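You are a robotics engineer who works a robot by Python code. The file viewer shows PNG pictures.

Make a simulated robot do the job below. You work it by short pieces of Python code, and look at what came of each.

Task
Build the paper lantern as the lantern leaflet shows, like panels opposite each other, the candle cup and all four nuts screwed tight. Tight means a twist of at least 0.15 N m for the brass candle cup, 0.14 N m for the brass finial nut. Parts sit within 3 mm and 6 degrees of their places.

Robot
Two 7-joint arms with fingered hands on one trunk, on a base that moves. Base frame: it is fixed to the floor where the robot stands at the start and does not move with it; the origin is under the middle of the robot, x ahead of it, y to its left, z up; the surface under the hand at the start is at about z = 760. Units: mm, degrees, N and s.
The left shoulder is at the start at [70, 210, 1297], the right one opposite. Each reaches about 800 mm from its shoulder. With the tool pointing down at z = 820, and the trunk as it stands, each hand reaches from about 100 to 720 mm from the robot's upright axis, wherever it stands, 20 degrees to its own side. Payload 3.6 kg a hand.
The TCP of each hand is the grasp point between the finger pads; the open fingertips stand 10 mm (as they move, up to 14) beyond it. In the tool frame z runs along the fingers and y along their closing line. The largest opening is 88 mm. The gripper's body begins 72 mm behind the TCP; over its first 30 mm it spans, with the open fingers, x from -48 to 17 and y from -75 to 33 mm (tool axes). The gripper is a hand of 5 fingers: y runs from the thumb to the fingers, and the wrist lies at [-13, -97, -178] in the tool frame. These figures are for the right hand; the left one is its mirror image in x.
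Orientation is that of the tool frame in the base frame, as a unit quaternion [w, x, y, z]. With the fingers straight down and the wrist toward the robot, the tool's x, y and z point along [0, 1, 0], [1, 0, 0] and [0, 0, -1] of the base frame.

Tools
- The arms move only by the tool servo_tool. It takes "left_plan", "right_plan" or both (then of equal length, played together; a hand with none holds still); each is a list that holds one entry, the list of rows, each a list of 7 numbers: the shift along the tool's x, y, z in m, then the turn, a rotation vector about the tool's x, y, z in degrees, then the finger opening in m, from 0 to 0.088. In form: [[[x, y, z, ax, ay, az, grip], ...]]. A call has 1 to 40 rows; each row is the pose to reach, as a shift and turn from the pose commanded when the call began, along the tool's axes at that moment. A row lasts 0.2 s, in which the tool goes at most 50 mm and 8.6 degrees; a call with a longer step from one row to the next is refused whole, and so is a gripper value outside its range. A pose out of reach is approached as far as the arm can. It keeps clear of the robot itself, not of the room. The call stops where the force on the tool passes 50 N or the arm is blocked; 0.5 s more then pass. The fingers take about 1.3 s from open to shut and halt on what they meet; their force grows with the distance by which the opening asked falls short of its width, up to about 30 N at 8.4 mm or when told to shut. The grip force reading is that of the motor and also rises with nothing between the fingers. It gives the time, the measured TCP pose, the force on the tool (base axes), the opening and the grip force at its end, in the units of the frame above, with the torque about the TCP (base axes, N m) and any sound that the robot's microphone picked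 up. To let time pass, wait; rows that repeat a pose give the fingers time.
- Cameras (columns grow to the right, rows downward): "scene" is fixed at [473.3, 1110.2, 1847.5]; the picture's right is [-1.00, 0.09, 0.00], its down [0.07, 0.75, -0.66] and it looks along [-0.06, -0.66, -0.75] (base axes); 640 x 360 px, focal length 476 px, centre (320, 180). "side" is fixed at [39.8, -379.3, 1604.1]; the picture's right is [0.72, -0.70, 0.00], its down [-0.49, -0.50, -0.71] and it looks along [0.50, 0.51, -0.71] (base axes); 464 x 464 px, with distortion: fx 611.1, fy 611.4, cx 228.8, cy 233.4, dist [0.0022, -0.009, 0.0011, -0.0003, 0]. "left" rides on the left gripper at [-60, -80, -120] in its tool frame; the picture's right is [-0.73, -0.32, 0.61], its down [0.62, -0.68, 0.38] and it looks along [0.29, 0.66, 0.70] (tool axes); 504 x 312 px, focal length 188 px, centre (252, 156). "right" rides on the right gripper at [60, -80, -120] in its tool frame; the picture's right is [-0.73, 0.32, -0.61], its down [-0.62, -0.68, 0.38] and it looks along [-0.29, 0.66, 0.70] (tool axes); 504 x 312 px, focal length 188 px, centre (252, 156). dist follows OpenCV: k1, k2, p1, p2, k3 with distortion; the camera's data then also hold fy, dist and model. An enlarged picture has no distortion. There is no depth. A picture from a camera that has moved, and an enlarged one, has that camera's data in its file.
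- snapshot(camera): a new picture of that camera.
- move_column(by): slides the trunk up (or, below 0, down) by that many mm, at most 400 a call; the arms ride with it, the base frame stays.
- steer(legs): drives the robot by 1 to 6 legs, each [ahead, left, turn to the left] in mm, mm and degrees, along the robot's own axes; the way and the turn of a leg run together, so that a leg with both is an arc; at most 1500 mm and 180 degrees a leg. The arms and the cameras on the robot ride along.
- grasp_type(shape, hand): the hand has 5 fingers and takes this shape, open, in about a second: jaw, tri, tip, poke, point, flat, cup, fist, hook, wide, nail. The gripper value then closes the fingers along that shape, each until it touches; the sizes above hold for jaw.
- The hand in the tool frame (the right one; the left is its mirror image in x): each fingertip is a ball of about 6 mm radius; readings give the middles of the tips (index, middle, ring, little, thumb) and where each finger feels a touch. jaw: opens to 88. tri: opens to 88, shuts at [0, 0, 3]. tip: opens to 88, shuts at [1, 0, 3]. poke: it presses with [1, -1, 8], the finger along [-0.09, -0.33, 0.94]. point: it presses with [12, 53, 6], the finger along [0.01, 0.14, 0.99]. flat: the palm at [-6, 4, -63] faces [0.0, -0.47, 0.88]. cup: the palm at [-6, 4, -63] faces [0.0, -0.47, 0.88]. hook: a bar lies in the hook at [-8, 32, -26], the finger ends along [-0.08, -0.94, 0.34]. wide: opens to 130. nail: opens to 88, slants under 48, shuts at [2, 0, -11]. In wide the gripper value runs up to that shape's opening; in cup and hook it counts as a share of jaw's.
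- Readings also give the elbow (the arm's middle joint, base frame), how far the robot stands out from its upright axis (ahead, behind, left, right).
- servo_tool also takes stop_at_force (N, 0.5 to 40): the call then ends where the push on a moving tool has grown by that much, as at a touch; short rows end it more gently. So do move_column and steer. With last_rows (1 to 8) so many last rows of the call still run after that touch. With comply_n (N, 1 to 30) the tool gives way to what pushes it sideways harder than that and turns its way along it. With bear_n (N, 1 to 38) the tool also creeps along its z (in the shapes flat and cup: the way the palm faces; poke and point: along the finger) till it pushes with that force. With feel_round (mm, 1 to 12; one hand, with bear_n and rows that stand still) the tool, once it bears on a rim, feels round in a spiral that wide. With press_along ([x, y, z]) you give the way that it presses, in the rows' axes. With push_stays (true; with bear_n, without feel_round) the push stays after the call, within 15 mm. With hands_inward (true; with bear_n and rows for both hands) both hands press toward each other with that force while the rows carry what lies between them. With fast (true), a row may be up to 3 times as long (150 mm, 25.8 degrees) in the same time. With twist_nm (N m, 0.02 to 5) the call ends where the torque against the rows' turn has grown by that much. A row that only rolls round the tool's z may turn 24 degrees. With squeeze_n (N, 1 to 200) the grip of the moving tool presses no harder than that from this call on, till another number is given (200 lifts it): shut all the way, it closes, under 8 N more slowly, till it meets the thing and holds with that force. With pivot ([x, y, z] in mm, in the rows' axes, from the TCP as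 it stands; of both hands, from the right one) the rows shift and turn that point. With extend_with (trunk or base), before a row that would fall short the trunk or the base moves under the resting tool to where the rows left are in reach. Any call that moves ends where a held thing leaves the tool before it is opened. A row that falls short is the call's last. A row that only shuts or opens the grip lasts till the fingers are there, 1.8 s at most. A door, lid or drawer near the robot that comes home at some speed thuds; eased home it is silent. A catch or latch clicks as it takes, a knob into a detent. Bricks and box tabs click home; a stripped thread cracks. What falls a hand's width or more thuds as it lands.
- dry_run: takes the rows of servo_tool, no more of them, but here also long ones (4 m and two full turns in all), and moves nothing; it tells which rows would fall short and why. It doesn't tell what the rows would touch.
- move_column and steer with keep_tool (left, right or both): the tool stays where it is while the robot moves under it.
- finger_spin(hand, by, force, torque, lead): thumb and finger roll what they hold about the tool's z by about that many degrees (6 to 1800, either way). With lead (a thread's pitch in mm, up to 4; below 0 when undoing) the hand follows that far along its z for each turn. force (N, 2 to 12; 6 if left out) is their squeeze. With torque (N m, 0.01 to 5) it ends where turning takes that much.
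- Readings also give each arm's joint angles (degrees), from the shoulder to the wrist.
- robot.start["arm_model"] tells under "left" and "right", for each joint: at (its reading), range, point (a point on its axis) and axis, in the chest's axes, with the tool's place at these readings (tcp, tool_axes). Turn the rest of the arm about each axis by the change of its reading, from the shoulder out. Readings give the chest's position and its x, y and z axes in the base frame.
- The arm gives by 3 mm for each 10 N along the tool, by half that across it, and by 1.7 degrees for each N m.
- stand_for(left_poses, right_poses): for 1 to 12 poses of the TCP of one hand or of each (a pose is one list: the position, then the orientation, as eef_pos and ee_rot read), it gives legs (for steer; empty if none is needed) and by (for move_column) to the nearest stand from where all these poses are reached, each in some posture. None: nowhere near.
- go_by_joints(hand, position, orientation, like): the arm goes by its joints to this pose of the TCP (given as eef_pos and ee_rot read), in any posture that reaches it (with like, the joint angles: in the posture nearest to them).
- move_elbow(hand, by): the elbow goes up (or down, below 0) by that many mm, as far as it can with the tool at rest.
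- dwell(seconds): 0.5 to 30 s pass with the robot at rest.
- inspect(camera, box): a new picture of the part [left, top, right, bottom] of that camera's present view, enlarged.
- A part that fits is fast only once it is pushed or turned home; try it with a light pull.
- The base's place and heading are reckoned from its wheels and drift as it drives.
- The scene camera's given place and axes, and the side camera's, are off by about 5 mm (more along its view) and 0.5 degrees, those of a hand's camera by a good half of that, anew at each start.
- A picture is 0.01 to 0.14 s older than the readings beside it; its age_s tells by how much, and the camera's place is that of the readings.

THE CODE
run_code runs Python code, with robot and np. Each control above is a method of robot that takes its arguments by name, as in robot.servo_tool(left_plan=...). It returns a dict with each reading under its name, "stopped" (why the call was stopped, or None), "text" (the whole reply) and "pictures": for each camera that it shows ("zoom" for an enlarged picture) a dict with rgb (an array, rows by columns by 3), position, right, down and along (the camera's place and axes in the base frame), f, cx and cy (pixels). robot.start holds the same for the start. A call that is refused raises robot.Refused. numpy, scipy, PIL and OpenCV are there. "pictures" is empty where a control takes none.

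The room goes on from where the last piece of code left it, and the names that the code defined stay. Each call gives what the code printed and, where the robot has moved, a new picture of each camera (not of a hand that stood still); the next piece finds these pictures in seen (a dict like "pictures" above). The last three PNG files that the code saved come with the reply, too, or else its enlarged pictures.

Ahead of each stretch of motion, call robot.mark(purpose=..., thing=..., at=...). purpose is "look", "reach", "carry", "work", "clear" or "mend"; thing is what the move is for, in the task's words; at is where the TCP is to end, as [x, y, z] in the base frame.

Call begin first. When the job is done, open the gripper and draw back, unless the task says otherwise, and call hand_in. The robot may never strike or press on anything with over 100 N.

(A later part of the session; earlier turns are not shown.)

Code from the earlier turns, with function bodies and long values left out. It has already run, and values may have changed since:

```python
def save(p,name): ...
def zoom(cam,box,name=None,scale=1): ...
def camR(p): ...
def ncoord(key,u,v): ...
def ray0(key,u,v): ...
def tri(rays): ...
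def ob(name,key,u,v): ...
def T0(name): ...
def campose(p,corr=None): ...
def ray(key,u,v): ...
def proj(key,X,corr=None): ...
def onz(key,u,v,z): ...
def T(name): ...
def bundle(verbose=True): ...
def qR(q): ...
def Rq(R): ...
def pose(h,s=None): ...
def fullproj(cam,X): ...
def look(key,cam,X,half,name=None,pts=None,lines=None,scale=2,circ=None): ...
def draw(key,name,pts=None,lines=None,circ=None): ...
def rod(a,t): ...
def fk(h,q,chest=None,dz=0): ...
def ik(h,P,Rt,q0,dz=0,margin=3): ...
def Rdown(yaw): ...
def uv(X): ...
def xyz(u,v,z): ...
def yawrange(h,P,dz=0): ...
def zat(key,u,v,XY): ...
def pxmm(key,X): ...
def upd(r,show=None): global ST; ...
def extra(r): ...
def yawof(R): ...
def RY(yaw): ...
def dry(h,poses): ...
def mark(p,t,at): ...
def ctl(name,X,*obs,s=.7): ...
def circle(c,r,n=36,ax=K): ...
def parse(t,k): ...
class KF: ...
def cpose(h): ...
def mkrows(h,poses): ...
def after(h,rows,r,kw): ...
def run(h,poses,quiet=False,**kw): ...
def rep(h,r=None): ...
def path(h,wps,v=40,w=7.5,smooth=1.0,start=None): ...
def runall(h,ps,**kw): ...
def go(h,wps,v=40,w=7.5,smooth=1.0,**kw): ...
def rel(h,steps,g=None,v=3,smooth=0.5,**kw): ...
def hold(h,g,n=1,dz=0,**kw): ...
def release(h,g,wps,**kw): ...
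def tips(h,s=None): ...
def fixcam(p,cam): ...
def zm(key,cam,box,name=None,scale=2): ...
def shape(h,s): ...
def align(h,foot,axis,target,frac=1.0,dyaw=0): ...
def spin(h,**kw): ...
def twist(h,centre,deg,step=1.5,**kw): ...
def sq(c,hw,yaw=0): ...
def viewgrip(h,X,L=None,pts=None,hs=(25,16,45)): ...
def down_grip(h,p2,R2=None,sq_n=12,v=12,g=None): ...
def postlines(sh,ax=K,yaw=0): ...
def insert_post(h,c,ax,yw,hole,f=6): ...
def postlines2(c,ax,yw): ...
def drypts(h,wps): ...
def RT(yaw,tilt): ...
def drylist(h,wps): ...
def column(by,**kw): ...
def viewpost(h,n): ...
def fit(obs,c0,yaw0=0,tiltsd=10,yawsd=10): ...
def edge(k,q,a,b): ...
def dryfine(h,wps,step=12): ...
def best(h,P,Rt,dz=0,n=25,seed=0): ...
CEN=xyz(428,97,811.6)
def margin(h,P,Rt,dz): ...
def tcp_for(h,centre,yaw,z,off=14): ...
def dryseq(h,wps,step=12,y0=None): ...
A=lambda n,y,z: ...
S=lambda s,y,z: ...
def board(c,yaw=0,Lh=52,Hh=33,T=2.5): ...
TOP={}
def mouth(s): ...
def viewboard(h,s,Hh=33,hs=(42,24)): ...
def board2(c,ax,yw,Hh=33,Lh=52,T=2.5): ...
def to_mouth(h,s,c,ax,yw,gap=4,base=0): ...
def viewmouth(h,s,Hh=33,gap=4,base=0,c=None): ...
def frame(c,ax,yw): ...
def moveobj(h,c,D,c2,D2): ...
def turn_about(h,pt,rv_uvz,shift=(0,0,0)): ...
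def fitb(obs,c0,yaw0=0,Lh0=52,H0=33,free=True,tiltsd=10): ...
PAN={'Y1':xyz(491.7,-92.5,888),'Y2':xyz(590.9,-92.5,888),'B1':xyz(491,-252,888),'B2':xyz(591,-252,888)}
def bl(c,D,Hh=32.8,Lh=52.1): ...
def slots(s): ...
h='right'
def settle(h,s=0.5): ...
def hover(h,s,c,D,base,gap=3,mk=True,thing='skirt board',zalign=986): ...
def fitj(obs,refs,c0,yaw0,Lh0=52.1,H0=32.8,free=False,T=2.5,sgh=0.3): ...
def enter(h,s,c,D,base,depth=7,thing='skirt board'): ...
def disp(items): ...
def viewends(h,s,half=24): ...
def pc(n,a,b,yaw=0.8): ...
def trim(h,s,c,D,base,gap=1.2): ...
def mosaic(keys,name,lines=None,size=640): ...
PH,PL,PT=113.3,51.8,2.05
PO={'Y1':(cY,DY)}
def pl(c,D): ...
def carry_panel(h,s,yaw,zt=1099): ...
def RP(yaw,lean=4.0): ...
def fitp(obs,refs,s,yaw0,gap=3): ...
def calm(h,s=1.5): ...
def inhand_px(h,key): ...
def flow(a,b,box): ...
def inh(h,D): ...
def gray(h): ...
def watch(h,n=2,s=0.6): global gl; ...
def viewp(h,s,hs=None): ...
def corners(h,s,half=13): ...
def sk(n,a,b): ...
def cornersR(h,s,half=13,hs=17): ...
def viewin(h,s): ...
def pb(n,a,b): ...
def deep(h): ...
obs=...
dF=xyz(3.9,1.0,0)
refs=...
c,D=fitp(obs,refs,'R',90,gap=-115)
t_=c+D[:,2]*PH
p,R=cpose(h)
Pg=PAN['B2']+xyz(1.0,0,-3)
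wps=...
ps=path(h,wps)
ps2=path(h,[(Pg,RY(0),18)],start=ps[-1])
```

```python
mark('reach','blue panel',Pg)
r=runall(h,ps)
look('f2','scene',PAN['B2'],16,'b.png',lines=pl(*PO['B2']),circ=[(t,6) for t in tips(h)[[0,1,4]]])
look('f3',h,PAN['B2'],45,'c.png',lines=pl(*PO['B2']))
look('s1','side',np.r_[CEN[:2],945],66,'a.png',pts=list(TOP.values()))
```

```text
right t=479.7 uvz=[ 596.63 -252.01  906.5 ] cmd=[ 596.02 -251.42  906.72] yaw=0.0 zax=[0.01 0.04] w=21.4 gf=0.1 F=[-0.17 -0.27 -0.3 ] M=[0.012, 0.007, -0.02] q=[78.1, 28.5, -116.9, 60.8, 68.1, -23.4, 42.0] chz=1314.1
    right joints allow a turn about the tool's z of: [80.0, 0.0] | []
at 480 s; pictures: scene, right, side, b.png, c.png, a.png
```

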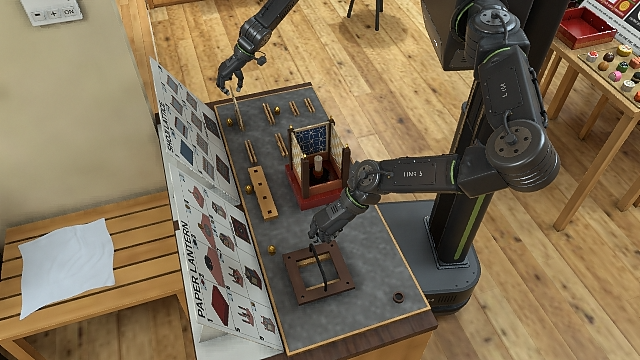

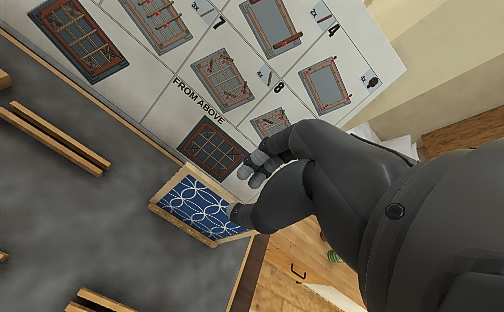

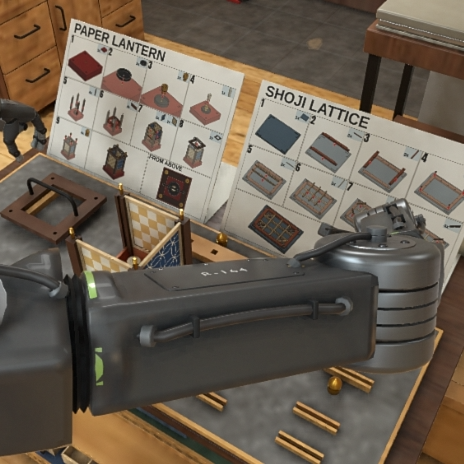

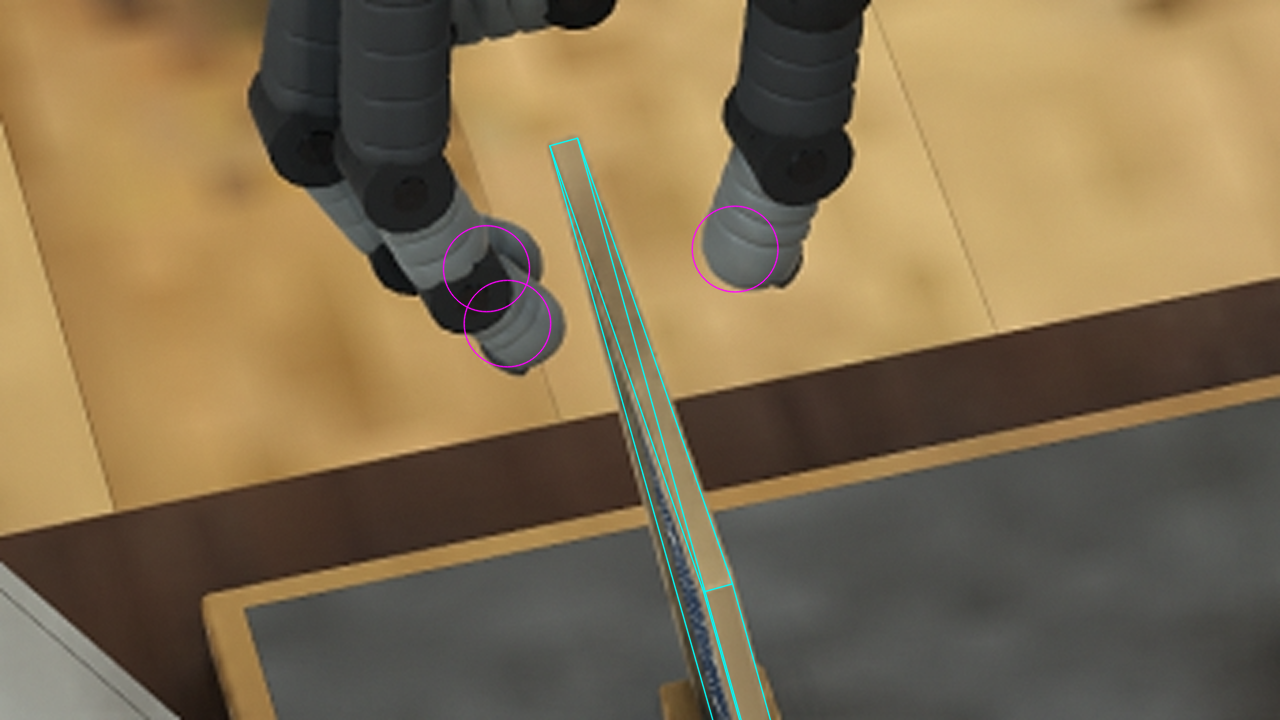

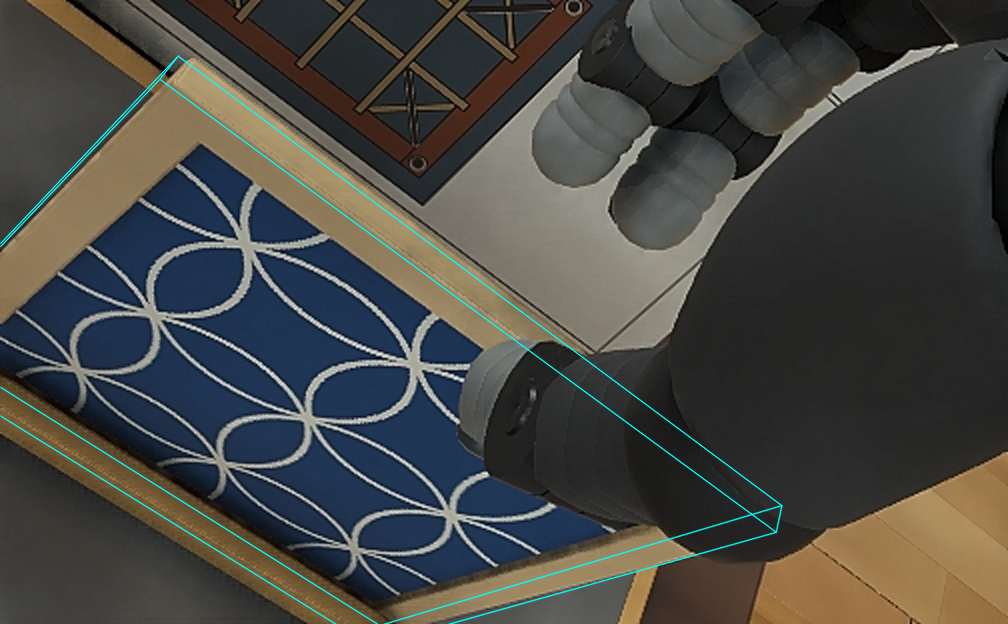

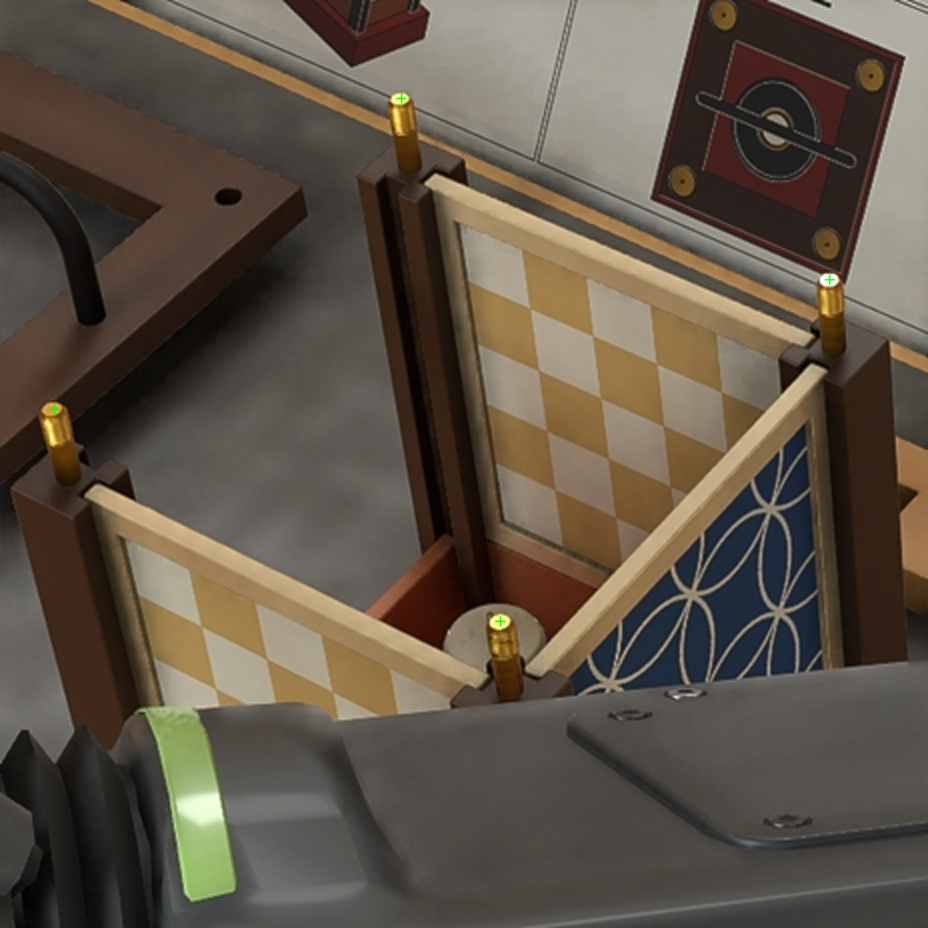

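```python
r=down_grip(h,Pg+xyz(0.5,0,0),RY(0),sq_n=5,v=10,g=18)
m=mouth('L'); print(uv(m[0]),m[1])
Ph=np.r_[m[0][:2],1098]
p,R=cpose(h)
wps=[(p+xyz(1,0,25),None,0,10),(p+xyz(-12,10,70),RP(8,2.5),0,20),(xyz(500,-130,1070),RP(50,2.5),0,32),(xyz(432,-20,1110),RP(82,3),0,30),(xyz(428,120,1108),RP(86,3),0,30),(Ph,RP(86+m[1],3),0,12)]
ps=path(h,wps,w=6); dry(h,ps)
```

```text
right t=482.5 uvz=[ 595.98 -252.57  884.6 ] cmd=[ 596.05 -251.55  884.81] yaw=0.0 zax=[0.03 0.02] w=2.0 gf=5.4 F=[ 0.15 -0.24  1.8 ] M=[-0.005, -0.019, -0.02] q=[76.2, 26.1, -118.9, 56.3, 70.2, -20.3, 41.0] chz=1313.3
    right joints allow a turn about the tool's z of: [80.0, 0.0] | ['right_touch: [[7.1, 0.7, 2.5], [-6.3, 1.0, 3.2], -, -, [0.1, -4.0, 3.1]]']
    tips [5.9, 6.2, 3.2] [-7.0, 4.6, 3.5] [-0.4, -8.1, 2.0]
[427.7  154.08 960.95] 0.9664028953123234
dry 27 : every row is in reach | right fingertips at the last pose, as now bent (base frame): [[370.0, 258.0, 1096.0], [384.0, 260.0, 1095.0], [400.0, 249.0, 1148.0], [409.0, 249.0, 1152.0], [380.0, 246.0, 1096.0]]
at 482 s; pictures: scene, right, side
```

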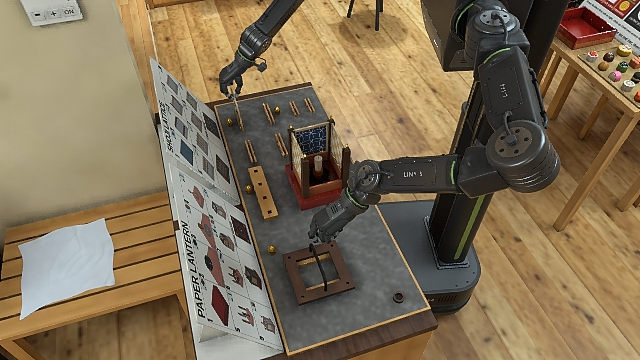

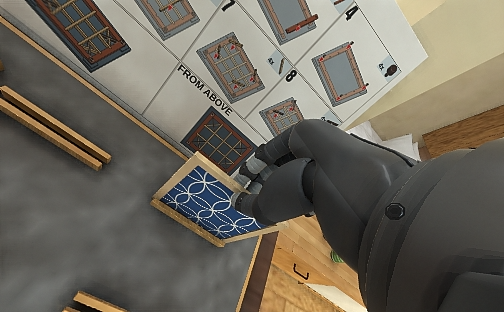

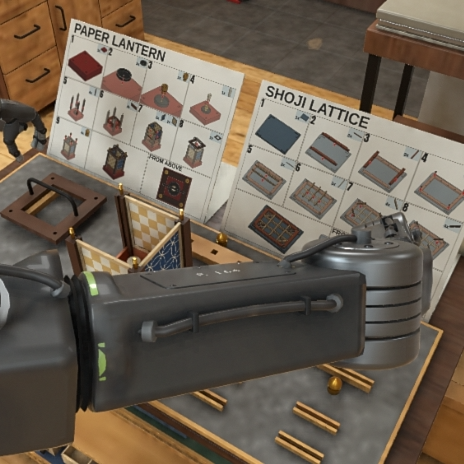

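```python
wps[-1]=(Ph,RP(88+m[1],3),0,12); wps[-2]=(xyz(428,120,1108),RP(88,3),0,30)
ps=path(h,wps,w=6)
mark('carry','blue panel',Ph)
r=runall(h,ps)
viewp(h,'L')
```

```text
(pose differs from commanded) [ 1.94  3.12 -0.9 ] [-0.21  0.16 -0.35]
right t=488.3 uvz=[ 429.64  157.19 1097.1 ] cmd=[ 429.59  157.1  1097.13] yaw=88.7 zax=[-0.06  2.82] w=0.0 gf=5.3 F=[ 0.34 -1.11 -0.6 ] M=[-0.036, 0.019, -0.01] q=[94.3, 6.6, -102.4, 92.2, 111.4, -40.7, -27.2] chz=1314.5
    right joints allow a turn about the tool's z of: [20.0, -60.0] | ['right_touch: [[8.1, 1.5, 2.7], [-7.6, 0.6, 2.8], -, -, [0.1, -4.7, 3.6]]']
at 488 s; pictures: scene, right, side, a.png, b.png
```

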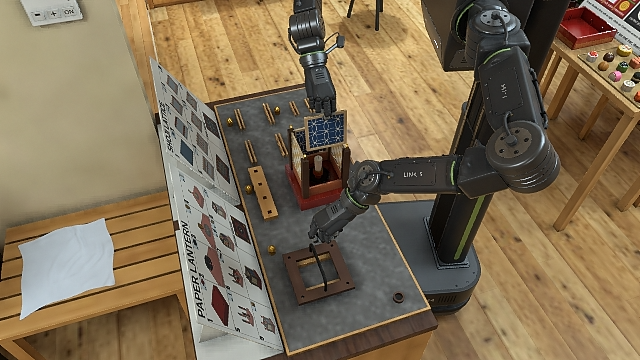

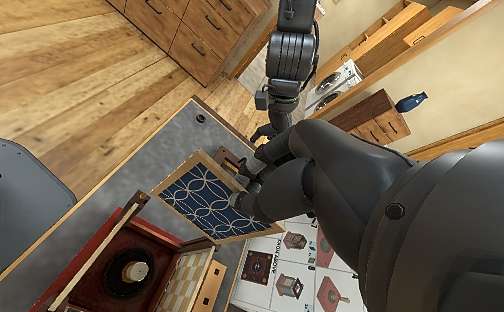

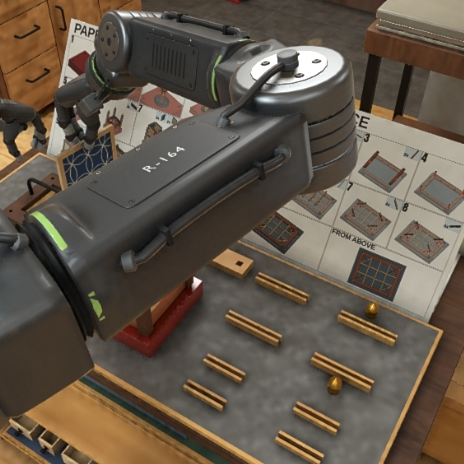

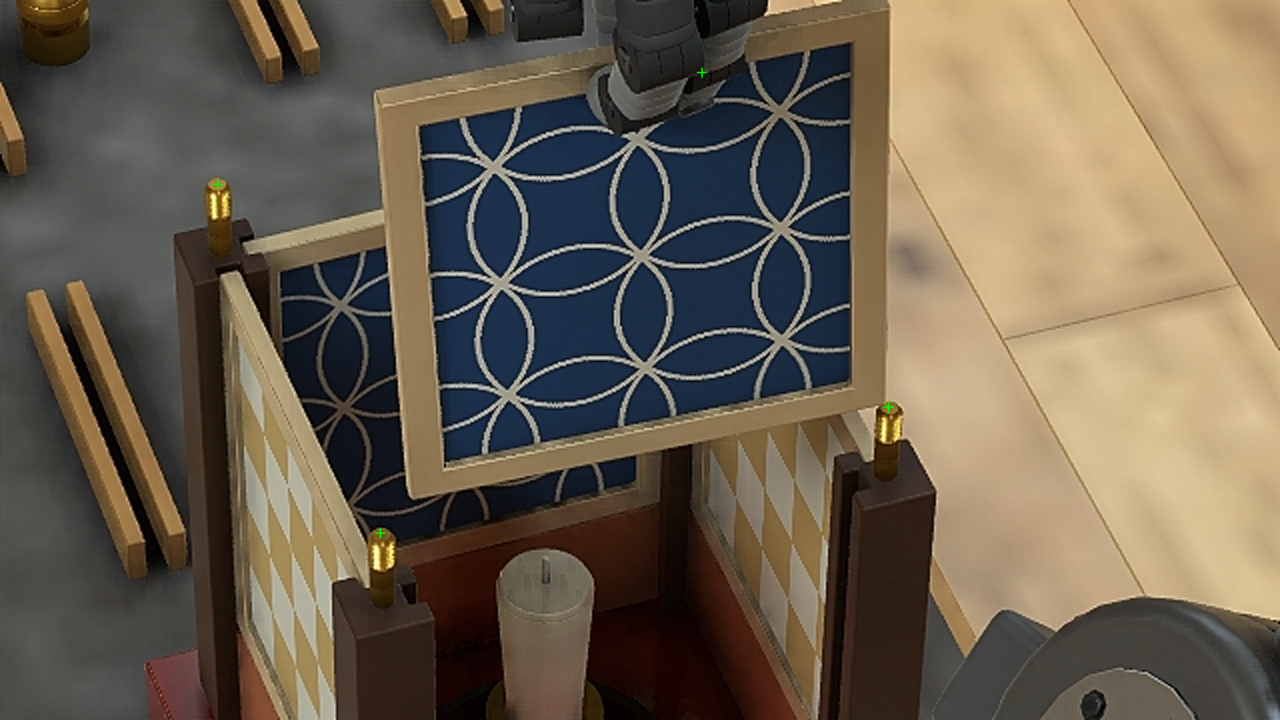

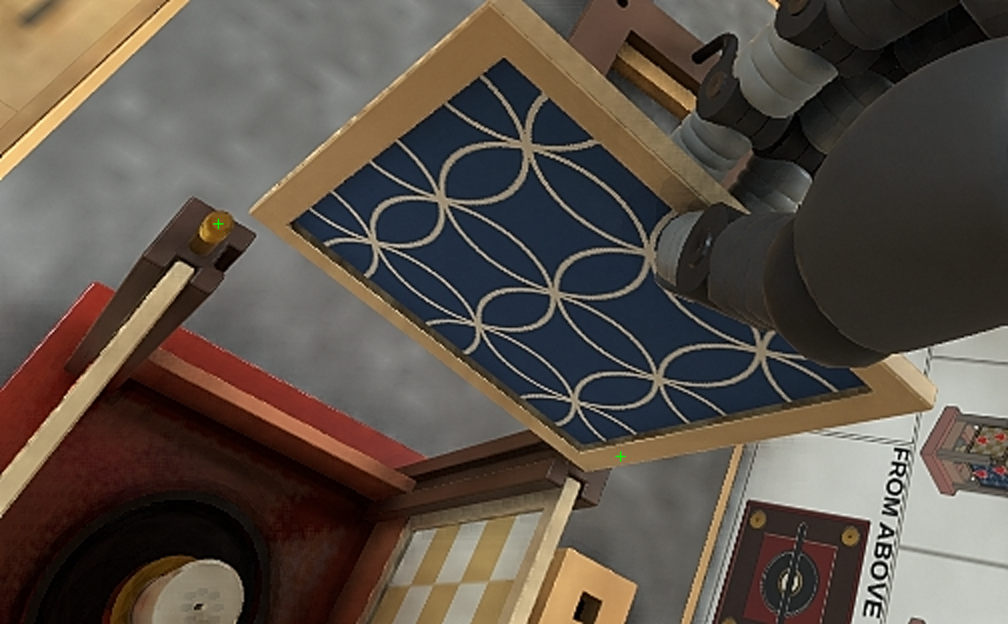

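```python
look('g1','side',m[0]+[0,0,100],50,'c.png')
obs=[('g2',(413,501),(1,-1,0)),('g2',(885,406),(1,1,0)),('g2',(384,105),(1,-1,1)),('g2',(375,91),(-1,-1,1)),('g2',(890,10),(1,1,1)),
('g3',(248,211),(-1,1,0)),('g3',(585,472),(-1,-1,0)),('g3',(933,408),(-1,-1,1))]
refs=[('g3',(219,225),TOP['NL']),('g3',(192,197),pc('NL',-8.6,8.6)),('g3',(256,232),pc('NL',8.6,8.6)),('g3',(599,506),pc('FL',8.6,-8.6))]
c,D=fitp(obs,refs,'L',90,gap=27); inh(h,D); draw('g1','c.png',lines=pl(c,D))
```

```text
fit [424.85 152.67 985.72] lean [2.95 1.  ] yaw 84.6 Lh,H [ 51.8  113.31] cam [-0.09 -0.29  0.47  0.31  0.04 -0.22] sd [0.15 0.2  0.27 0.18 0.11 0.17 0.05 0.05] res [0.4 0.1 0.5 0.5 0.1 0.2 0.3 0.3 0.6 0.2 0.5 0.1]
 ends [373.35 157.58 988.29] [476.35 147.75 983.15]
want ends [479.49 154.95] [375.91 153.2 ]
in hand [3.99 2.66 4.17]
at 488 s; pictures: c.png
```

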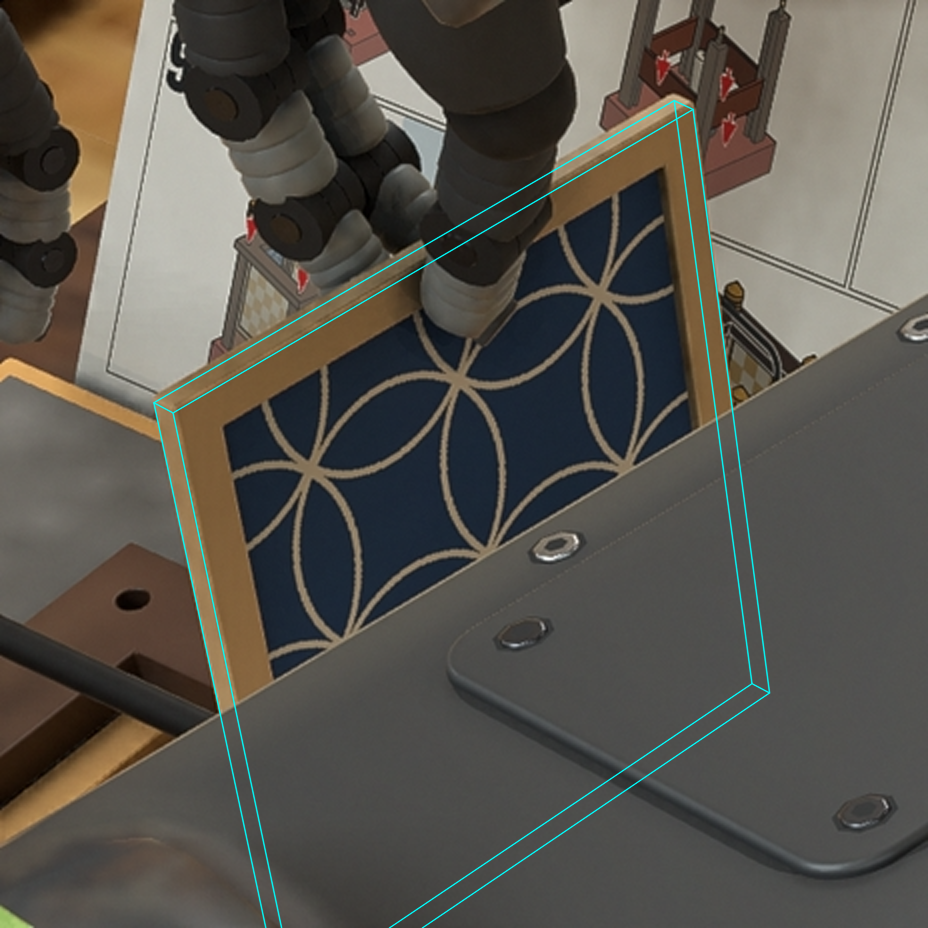

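```python
r=hover(h,'L',c,D,90,gap=3,thing='blue panel',zalign=986)
cornersR(h,'L')
```

```text
to [ 426.43  156.42 1075.52] 95.23163991197487 [2.44 4.12]
   (pose differs from commanded) [-0.51 -4.28  1.28] [ 0.05 -0.07  0.09]
right t=490.1 uvz=[ 425.92  152.14 1076.8 ] cmd=[ 425.93  152.24 1076.77] yaw=95.3 zax=[2.47 4.15] w=0.0 gf=4.8 F=[ 0.24  0.15 -0.5 ] M=[-0.002, -0.01, 0.0] q=[91.2, 7.3, -102.4, 92.3, 111.6, -40.5, -36.9] chz=1310.2
    right joints allow a turn about the tool's z of: [10.0, -60.0] | ['right_touch: [[7.9, 1.9, 3.1], [-6.3, 1.8, 3.9], -, -, [-0.2, -4.0, 2.7]]']
at 490 s; pictures: scene, right, side, b.png, c.png, a.png
```

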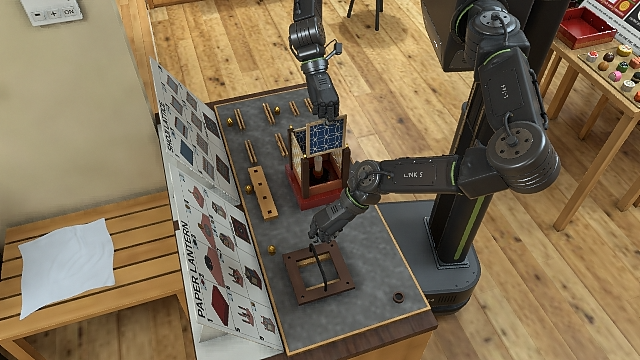

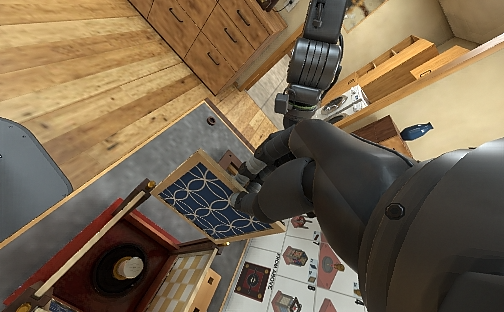

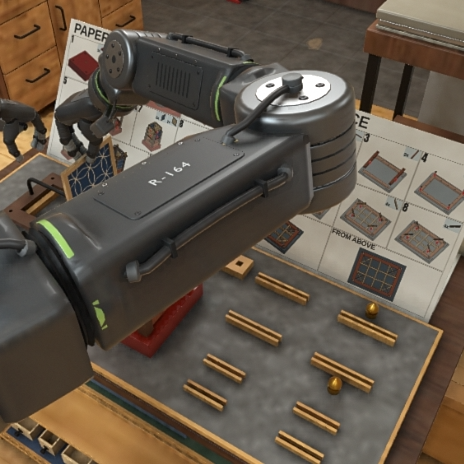

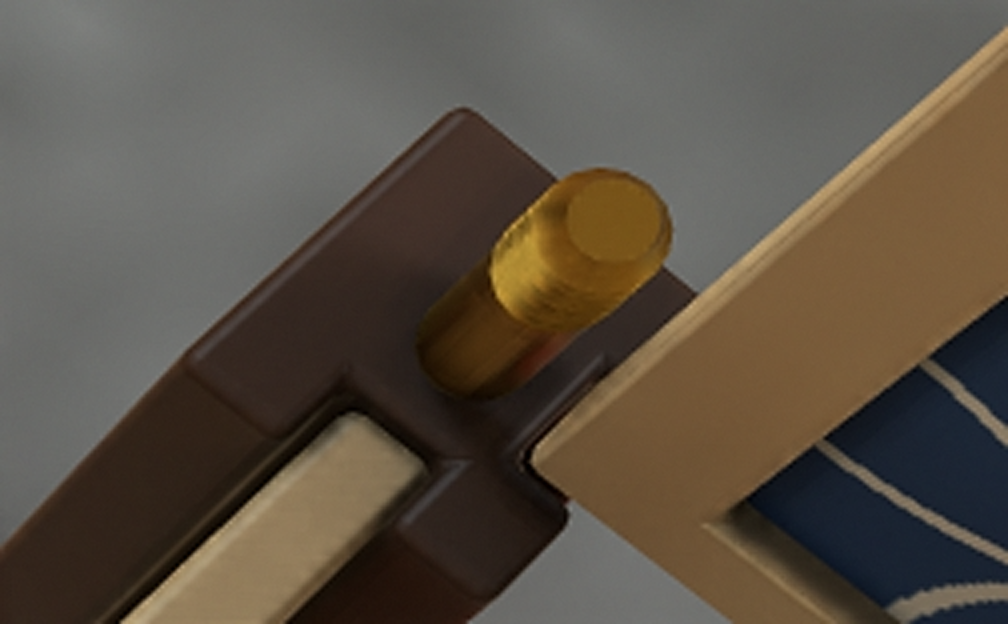

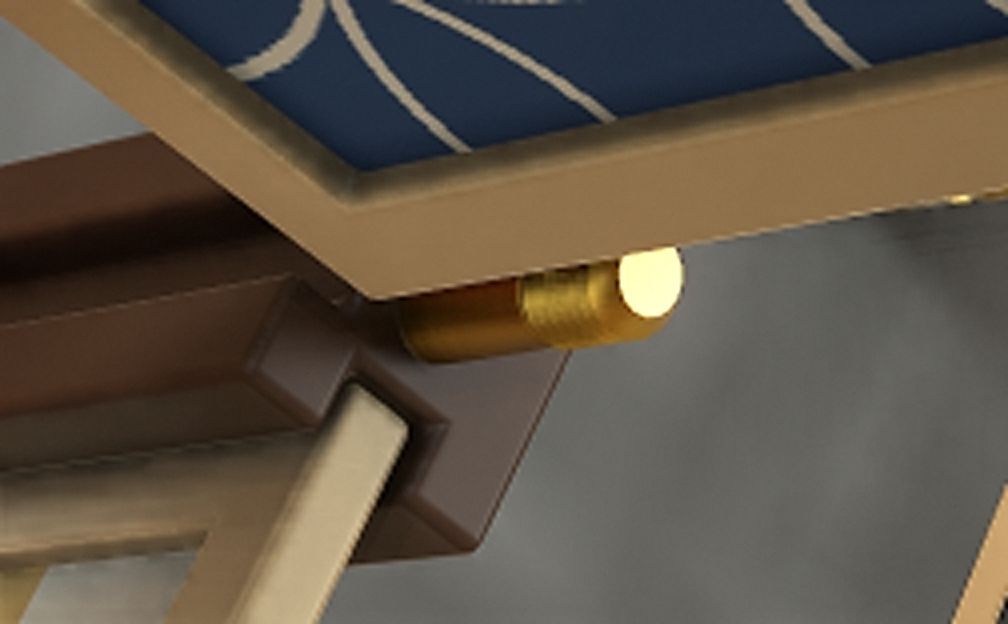

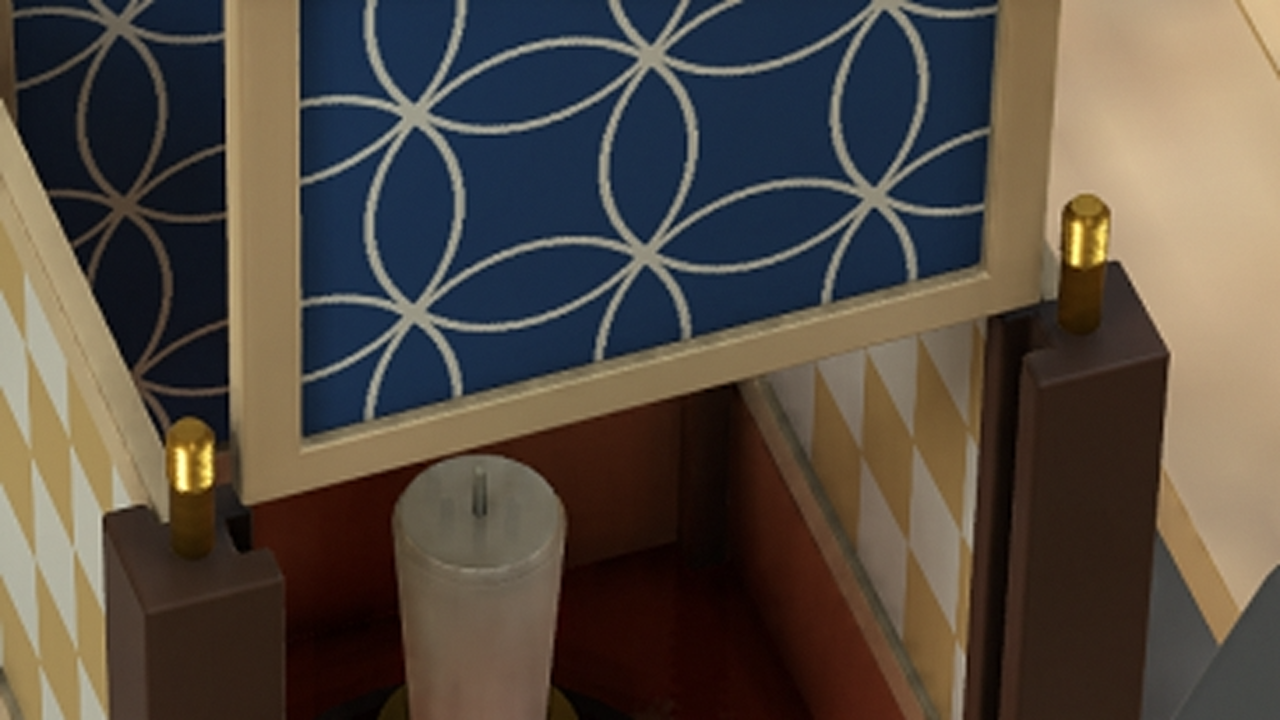

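```python
obs=[('h1',(528,461),(-1,1,0)),('h1',(738,622),(-1,1,0),(-1,-1,0)),
('h2',(375,302),(-1,-1,0)),('h2',(0,13),(-1,1,0),(-1,-1,0)),('h2',(1008,189),(-1,-1,0),(-1,-1,1)),
('k3',(245,506),(1,-1,0)),('k3',(1040,301),(1,1,0)),('k3',(1061,0),(1,1,0),(1,1,1))]
refs=[('h1',(182,357),pc('NL',-8.6,-8.6)),('h1',(463,103),pc('NL',-8.6,8.6)),('h1',(487,602),pc('NL',8.6,-8.6)),('h1',(614,219),TOP['NL']),
('h2',(476,552),pc('FL',8.6,-8.6)),('h2',(242,373),pc('FL',-8.6,-8.6)),('h2',(651,278),TOP['FL'])]
c,D=fitp(obs,refs,'L',90,gap=3); inh(h,D)
```

```text
fit [427.05 152.2  965.58] lean [-0.2  -0.12] yaw 91.4 Lh,H [ 51.83 113.3 ] cam [-0.82 -1.4   0.1   0.09 -0.22  0.22] sd [0.15 0.15 0.24 0.59 0.25 0.16 0.05 0.05] res [0.1 0.  0.5 0.  0.1 0.3 0.3 0.2 0.1 0.1 0.2 0.1 0.1 0.2 0.1]
 ends [375.24 150.89 965.39] [478.86 153.52 965.77]
want ends [479.49 154.95] [375.91 153.2 ]
in hand [3.9  2.5  3.73]
at 490 s; pictures: none, as the robot has not moved
```

```python
p2,R2=turn_about(h,c,(0,0,-0.4),(0.65,1.85,-3.0))
mark('carry','blue panel',p2)
r=go(h,[(p2,R2,0,1.5)],w=0.8,smooth=0.5)
cornersR(h,'L')
```

```text
right t=491.2 uvz=[ 425.96  156.45 1073.7 ] cmd=[ 426.27  155.26 1073.74] yaw=94.9 zax=[2.5 4.1] w=0.0 gf=5.3 F=[ 0.61 -0.05  0.6 ] M=[-0.039, -0.032, 0.01] q=[90.9, 6.7, -102.7, 91.7, 111.2, -40.1, -36.3] chz=1310.2
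    right joints allow a turn about the tool's z of: [10.0, -60.0] | ['right_touch: [[8.0, 2.2, 2.8], [-7.2, 0.6, 2.9], -, -, [0.8, -3.3, 2.9]]']
at 491 s; pictures: scene, right, side, b.png, c.png, a.png
```

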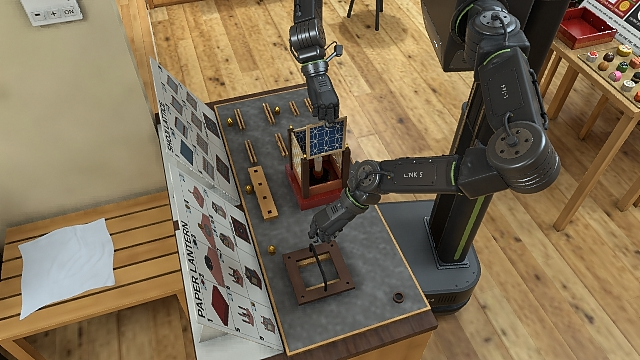

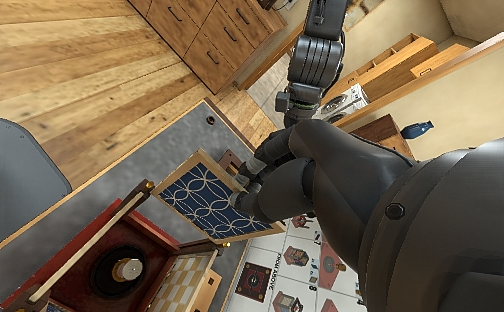

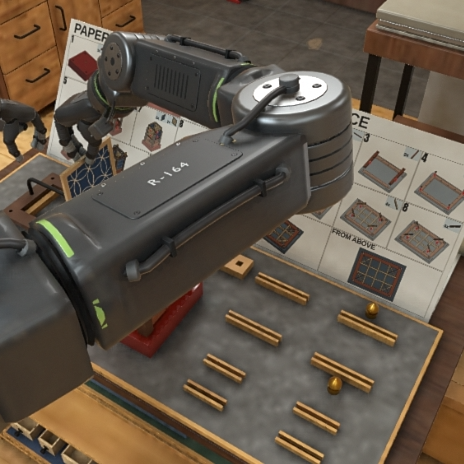

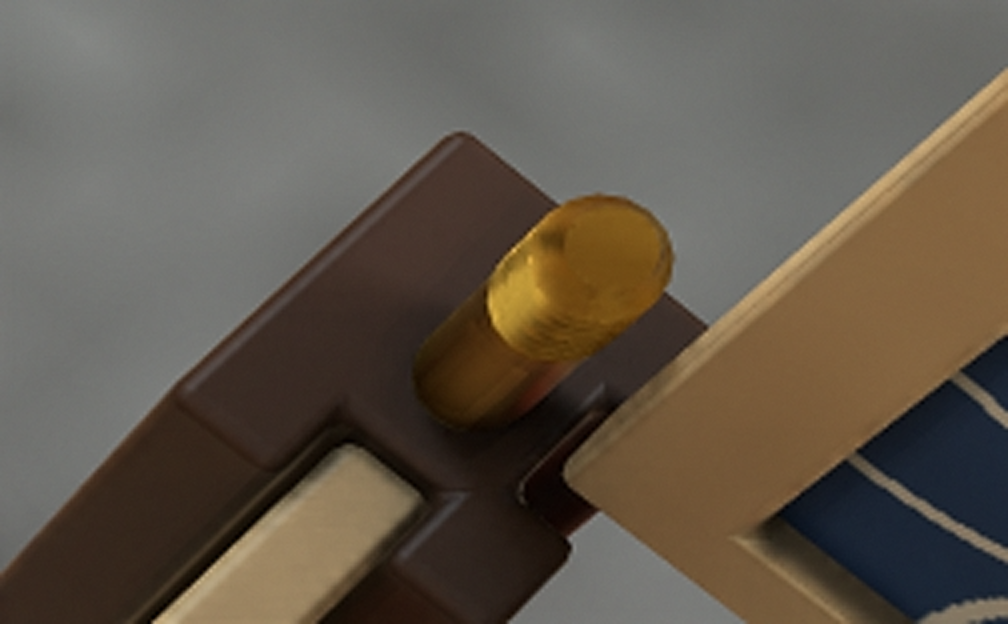

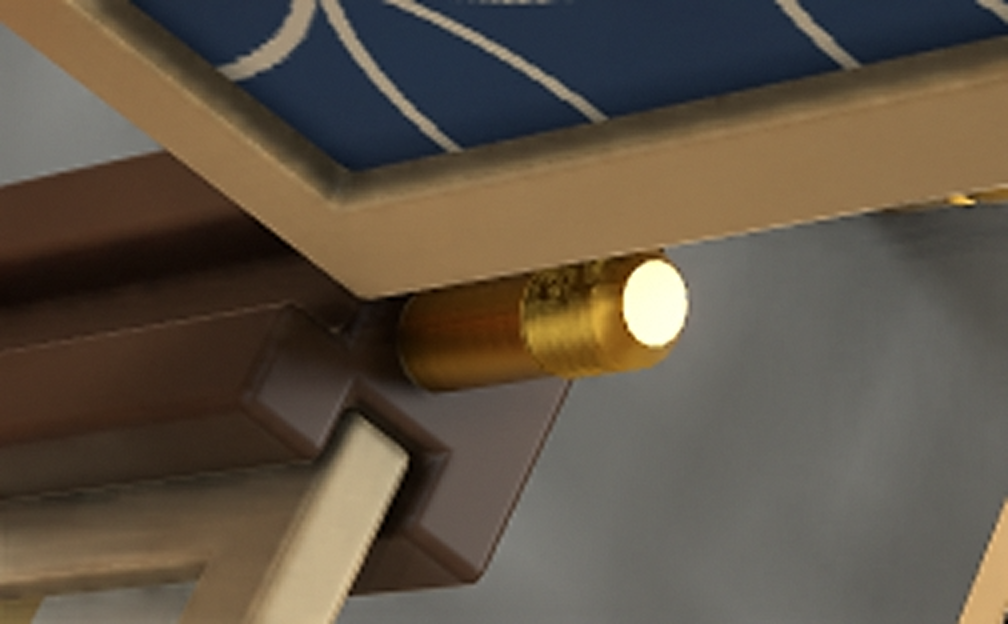

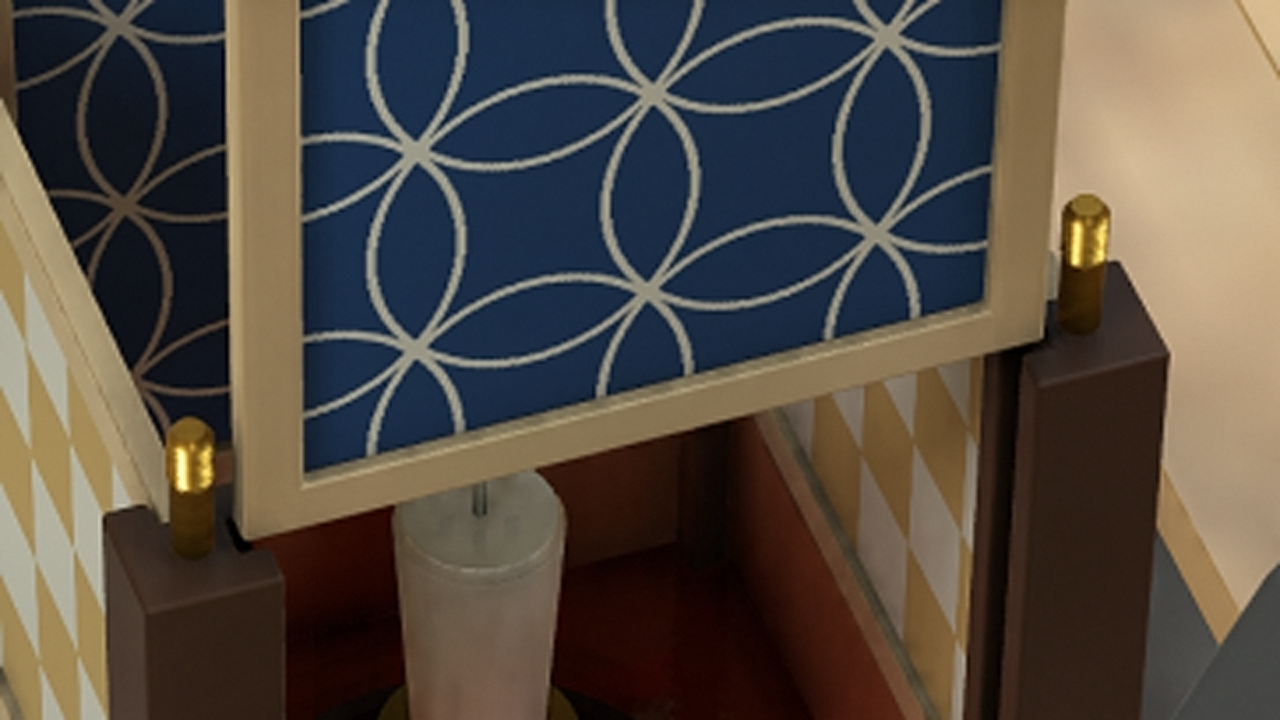

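```python
obs=[('h1',(560,479),(-1,1,0)),('h1',(748,622),(-1,1,0),(-1,-1,0)),
('h2',(366,301),(-1,-1,0)),('h2',(0,22),(-1,1,0),(-1,-1,0)),('h2',(1008,187),(-1,-1,0),(-1,-1,1)),
('k3',(246,542),(1,-1,0)),('k3',(1044,340),(1,1,0)),('k3',(1066,0),(1,1,0),(1,1,1))]
refs=[('h1',(173,389),pc('NL',-8.6,-8.6)),('h1',(460,127),pc('NL',-8.6,8.6)),('h1',(613,246),TOP['NL']),
('h2',(477,583),pc('FL',8.6,-8.6)),('h2',(241,402),pc('FL',-8.6,-8.6)),('h2',(656,303),TOP['FL'])]
c,D=fitp(obs,refs,'L',90,gap=2); inh(h,D)
```

```text
fit [427.66 154.81 961.76] lean [-0.28 -0.36] yaw 91.1 Lh,H [ 51.83 113.3 ] cam [-0.72 -0.91  0.05  0.02 -0.18  0.19] sd [0.15 0.15 0.24 0.58 0.24 0.16 0.05 0.05] res [0.2 0.  0.5 0.1 0.1 0.3 0.5 0.2 0.1 0.1 0.1 0.2 0.2 0.2]
 ends [375.84 153.79 961.5 ] [479.48 155.83 962.02]
want ends [479.49 154.95] [375.91 153.2 ]
in hand [3.63 2.41 3.69]
at 491 s; pictures: none, as the robot has not moved
```

```python
p,R=cpose(h)
mark('carry','blue panel',p-[0,0,6])
d=xyz(0,-0.65,0)
r=run(h,[(p+d+[0,0,-0.1],R,0),(p+d+[0,0,-2.5],R,0),(p+d+[0,0,-5.5],R,0)])
cornersR(h,'L')
```

```text
right t=492.2 uvz=[ 427.37  155.08 1067.8 ] cmd=[ 426.64  154.77 1068.09] yaw=94.9 zax=[2.5  4.09] w=0.0 gf=4.8 F=[0.05 0.19 0.1 ] M=[-0.007, 0.012, 0.02] q=[90.3, 6.7, -103.0, 91.6, 110.7, -39.8, -36.5] chz=1310.2
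    right joints allow a turn about the tool's z of: [10.0, -60.0] | ['right_touch: [[8.0, 1.8, 2.1], [-7.1, 1.2, 3.5], -, -, [-0.3, -4.3, 2.9]]']
at 492 s; pictures: scene, right, side, b.png, c.png, a.png
```

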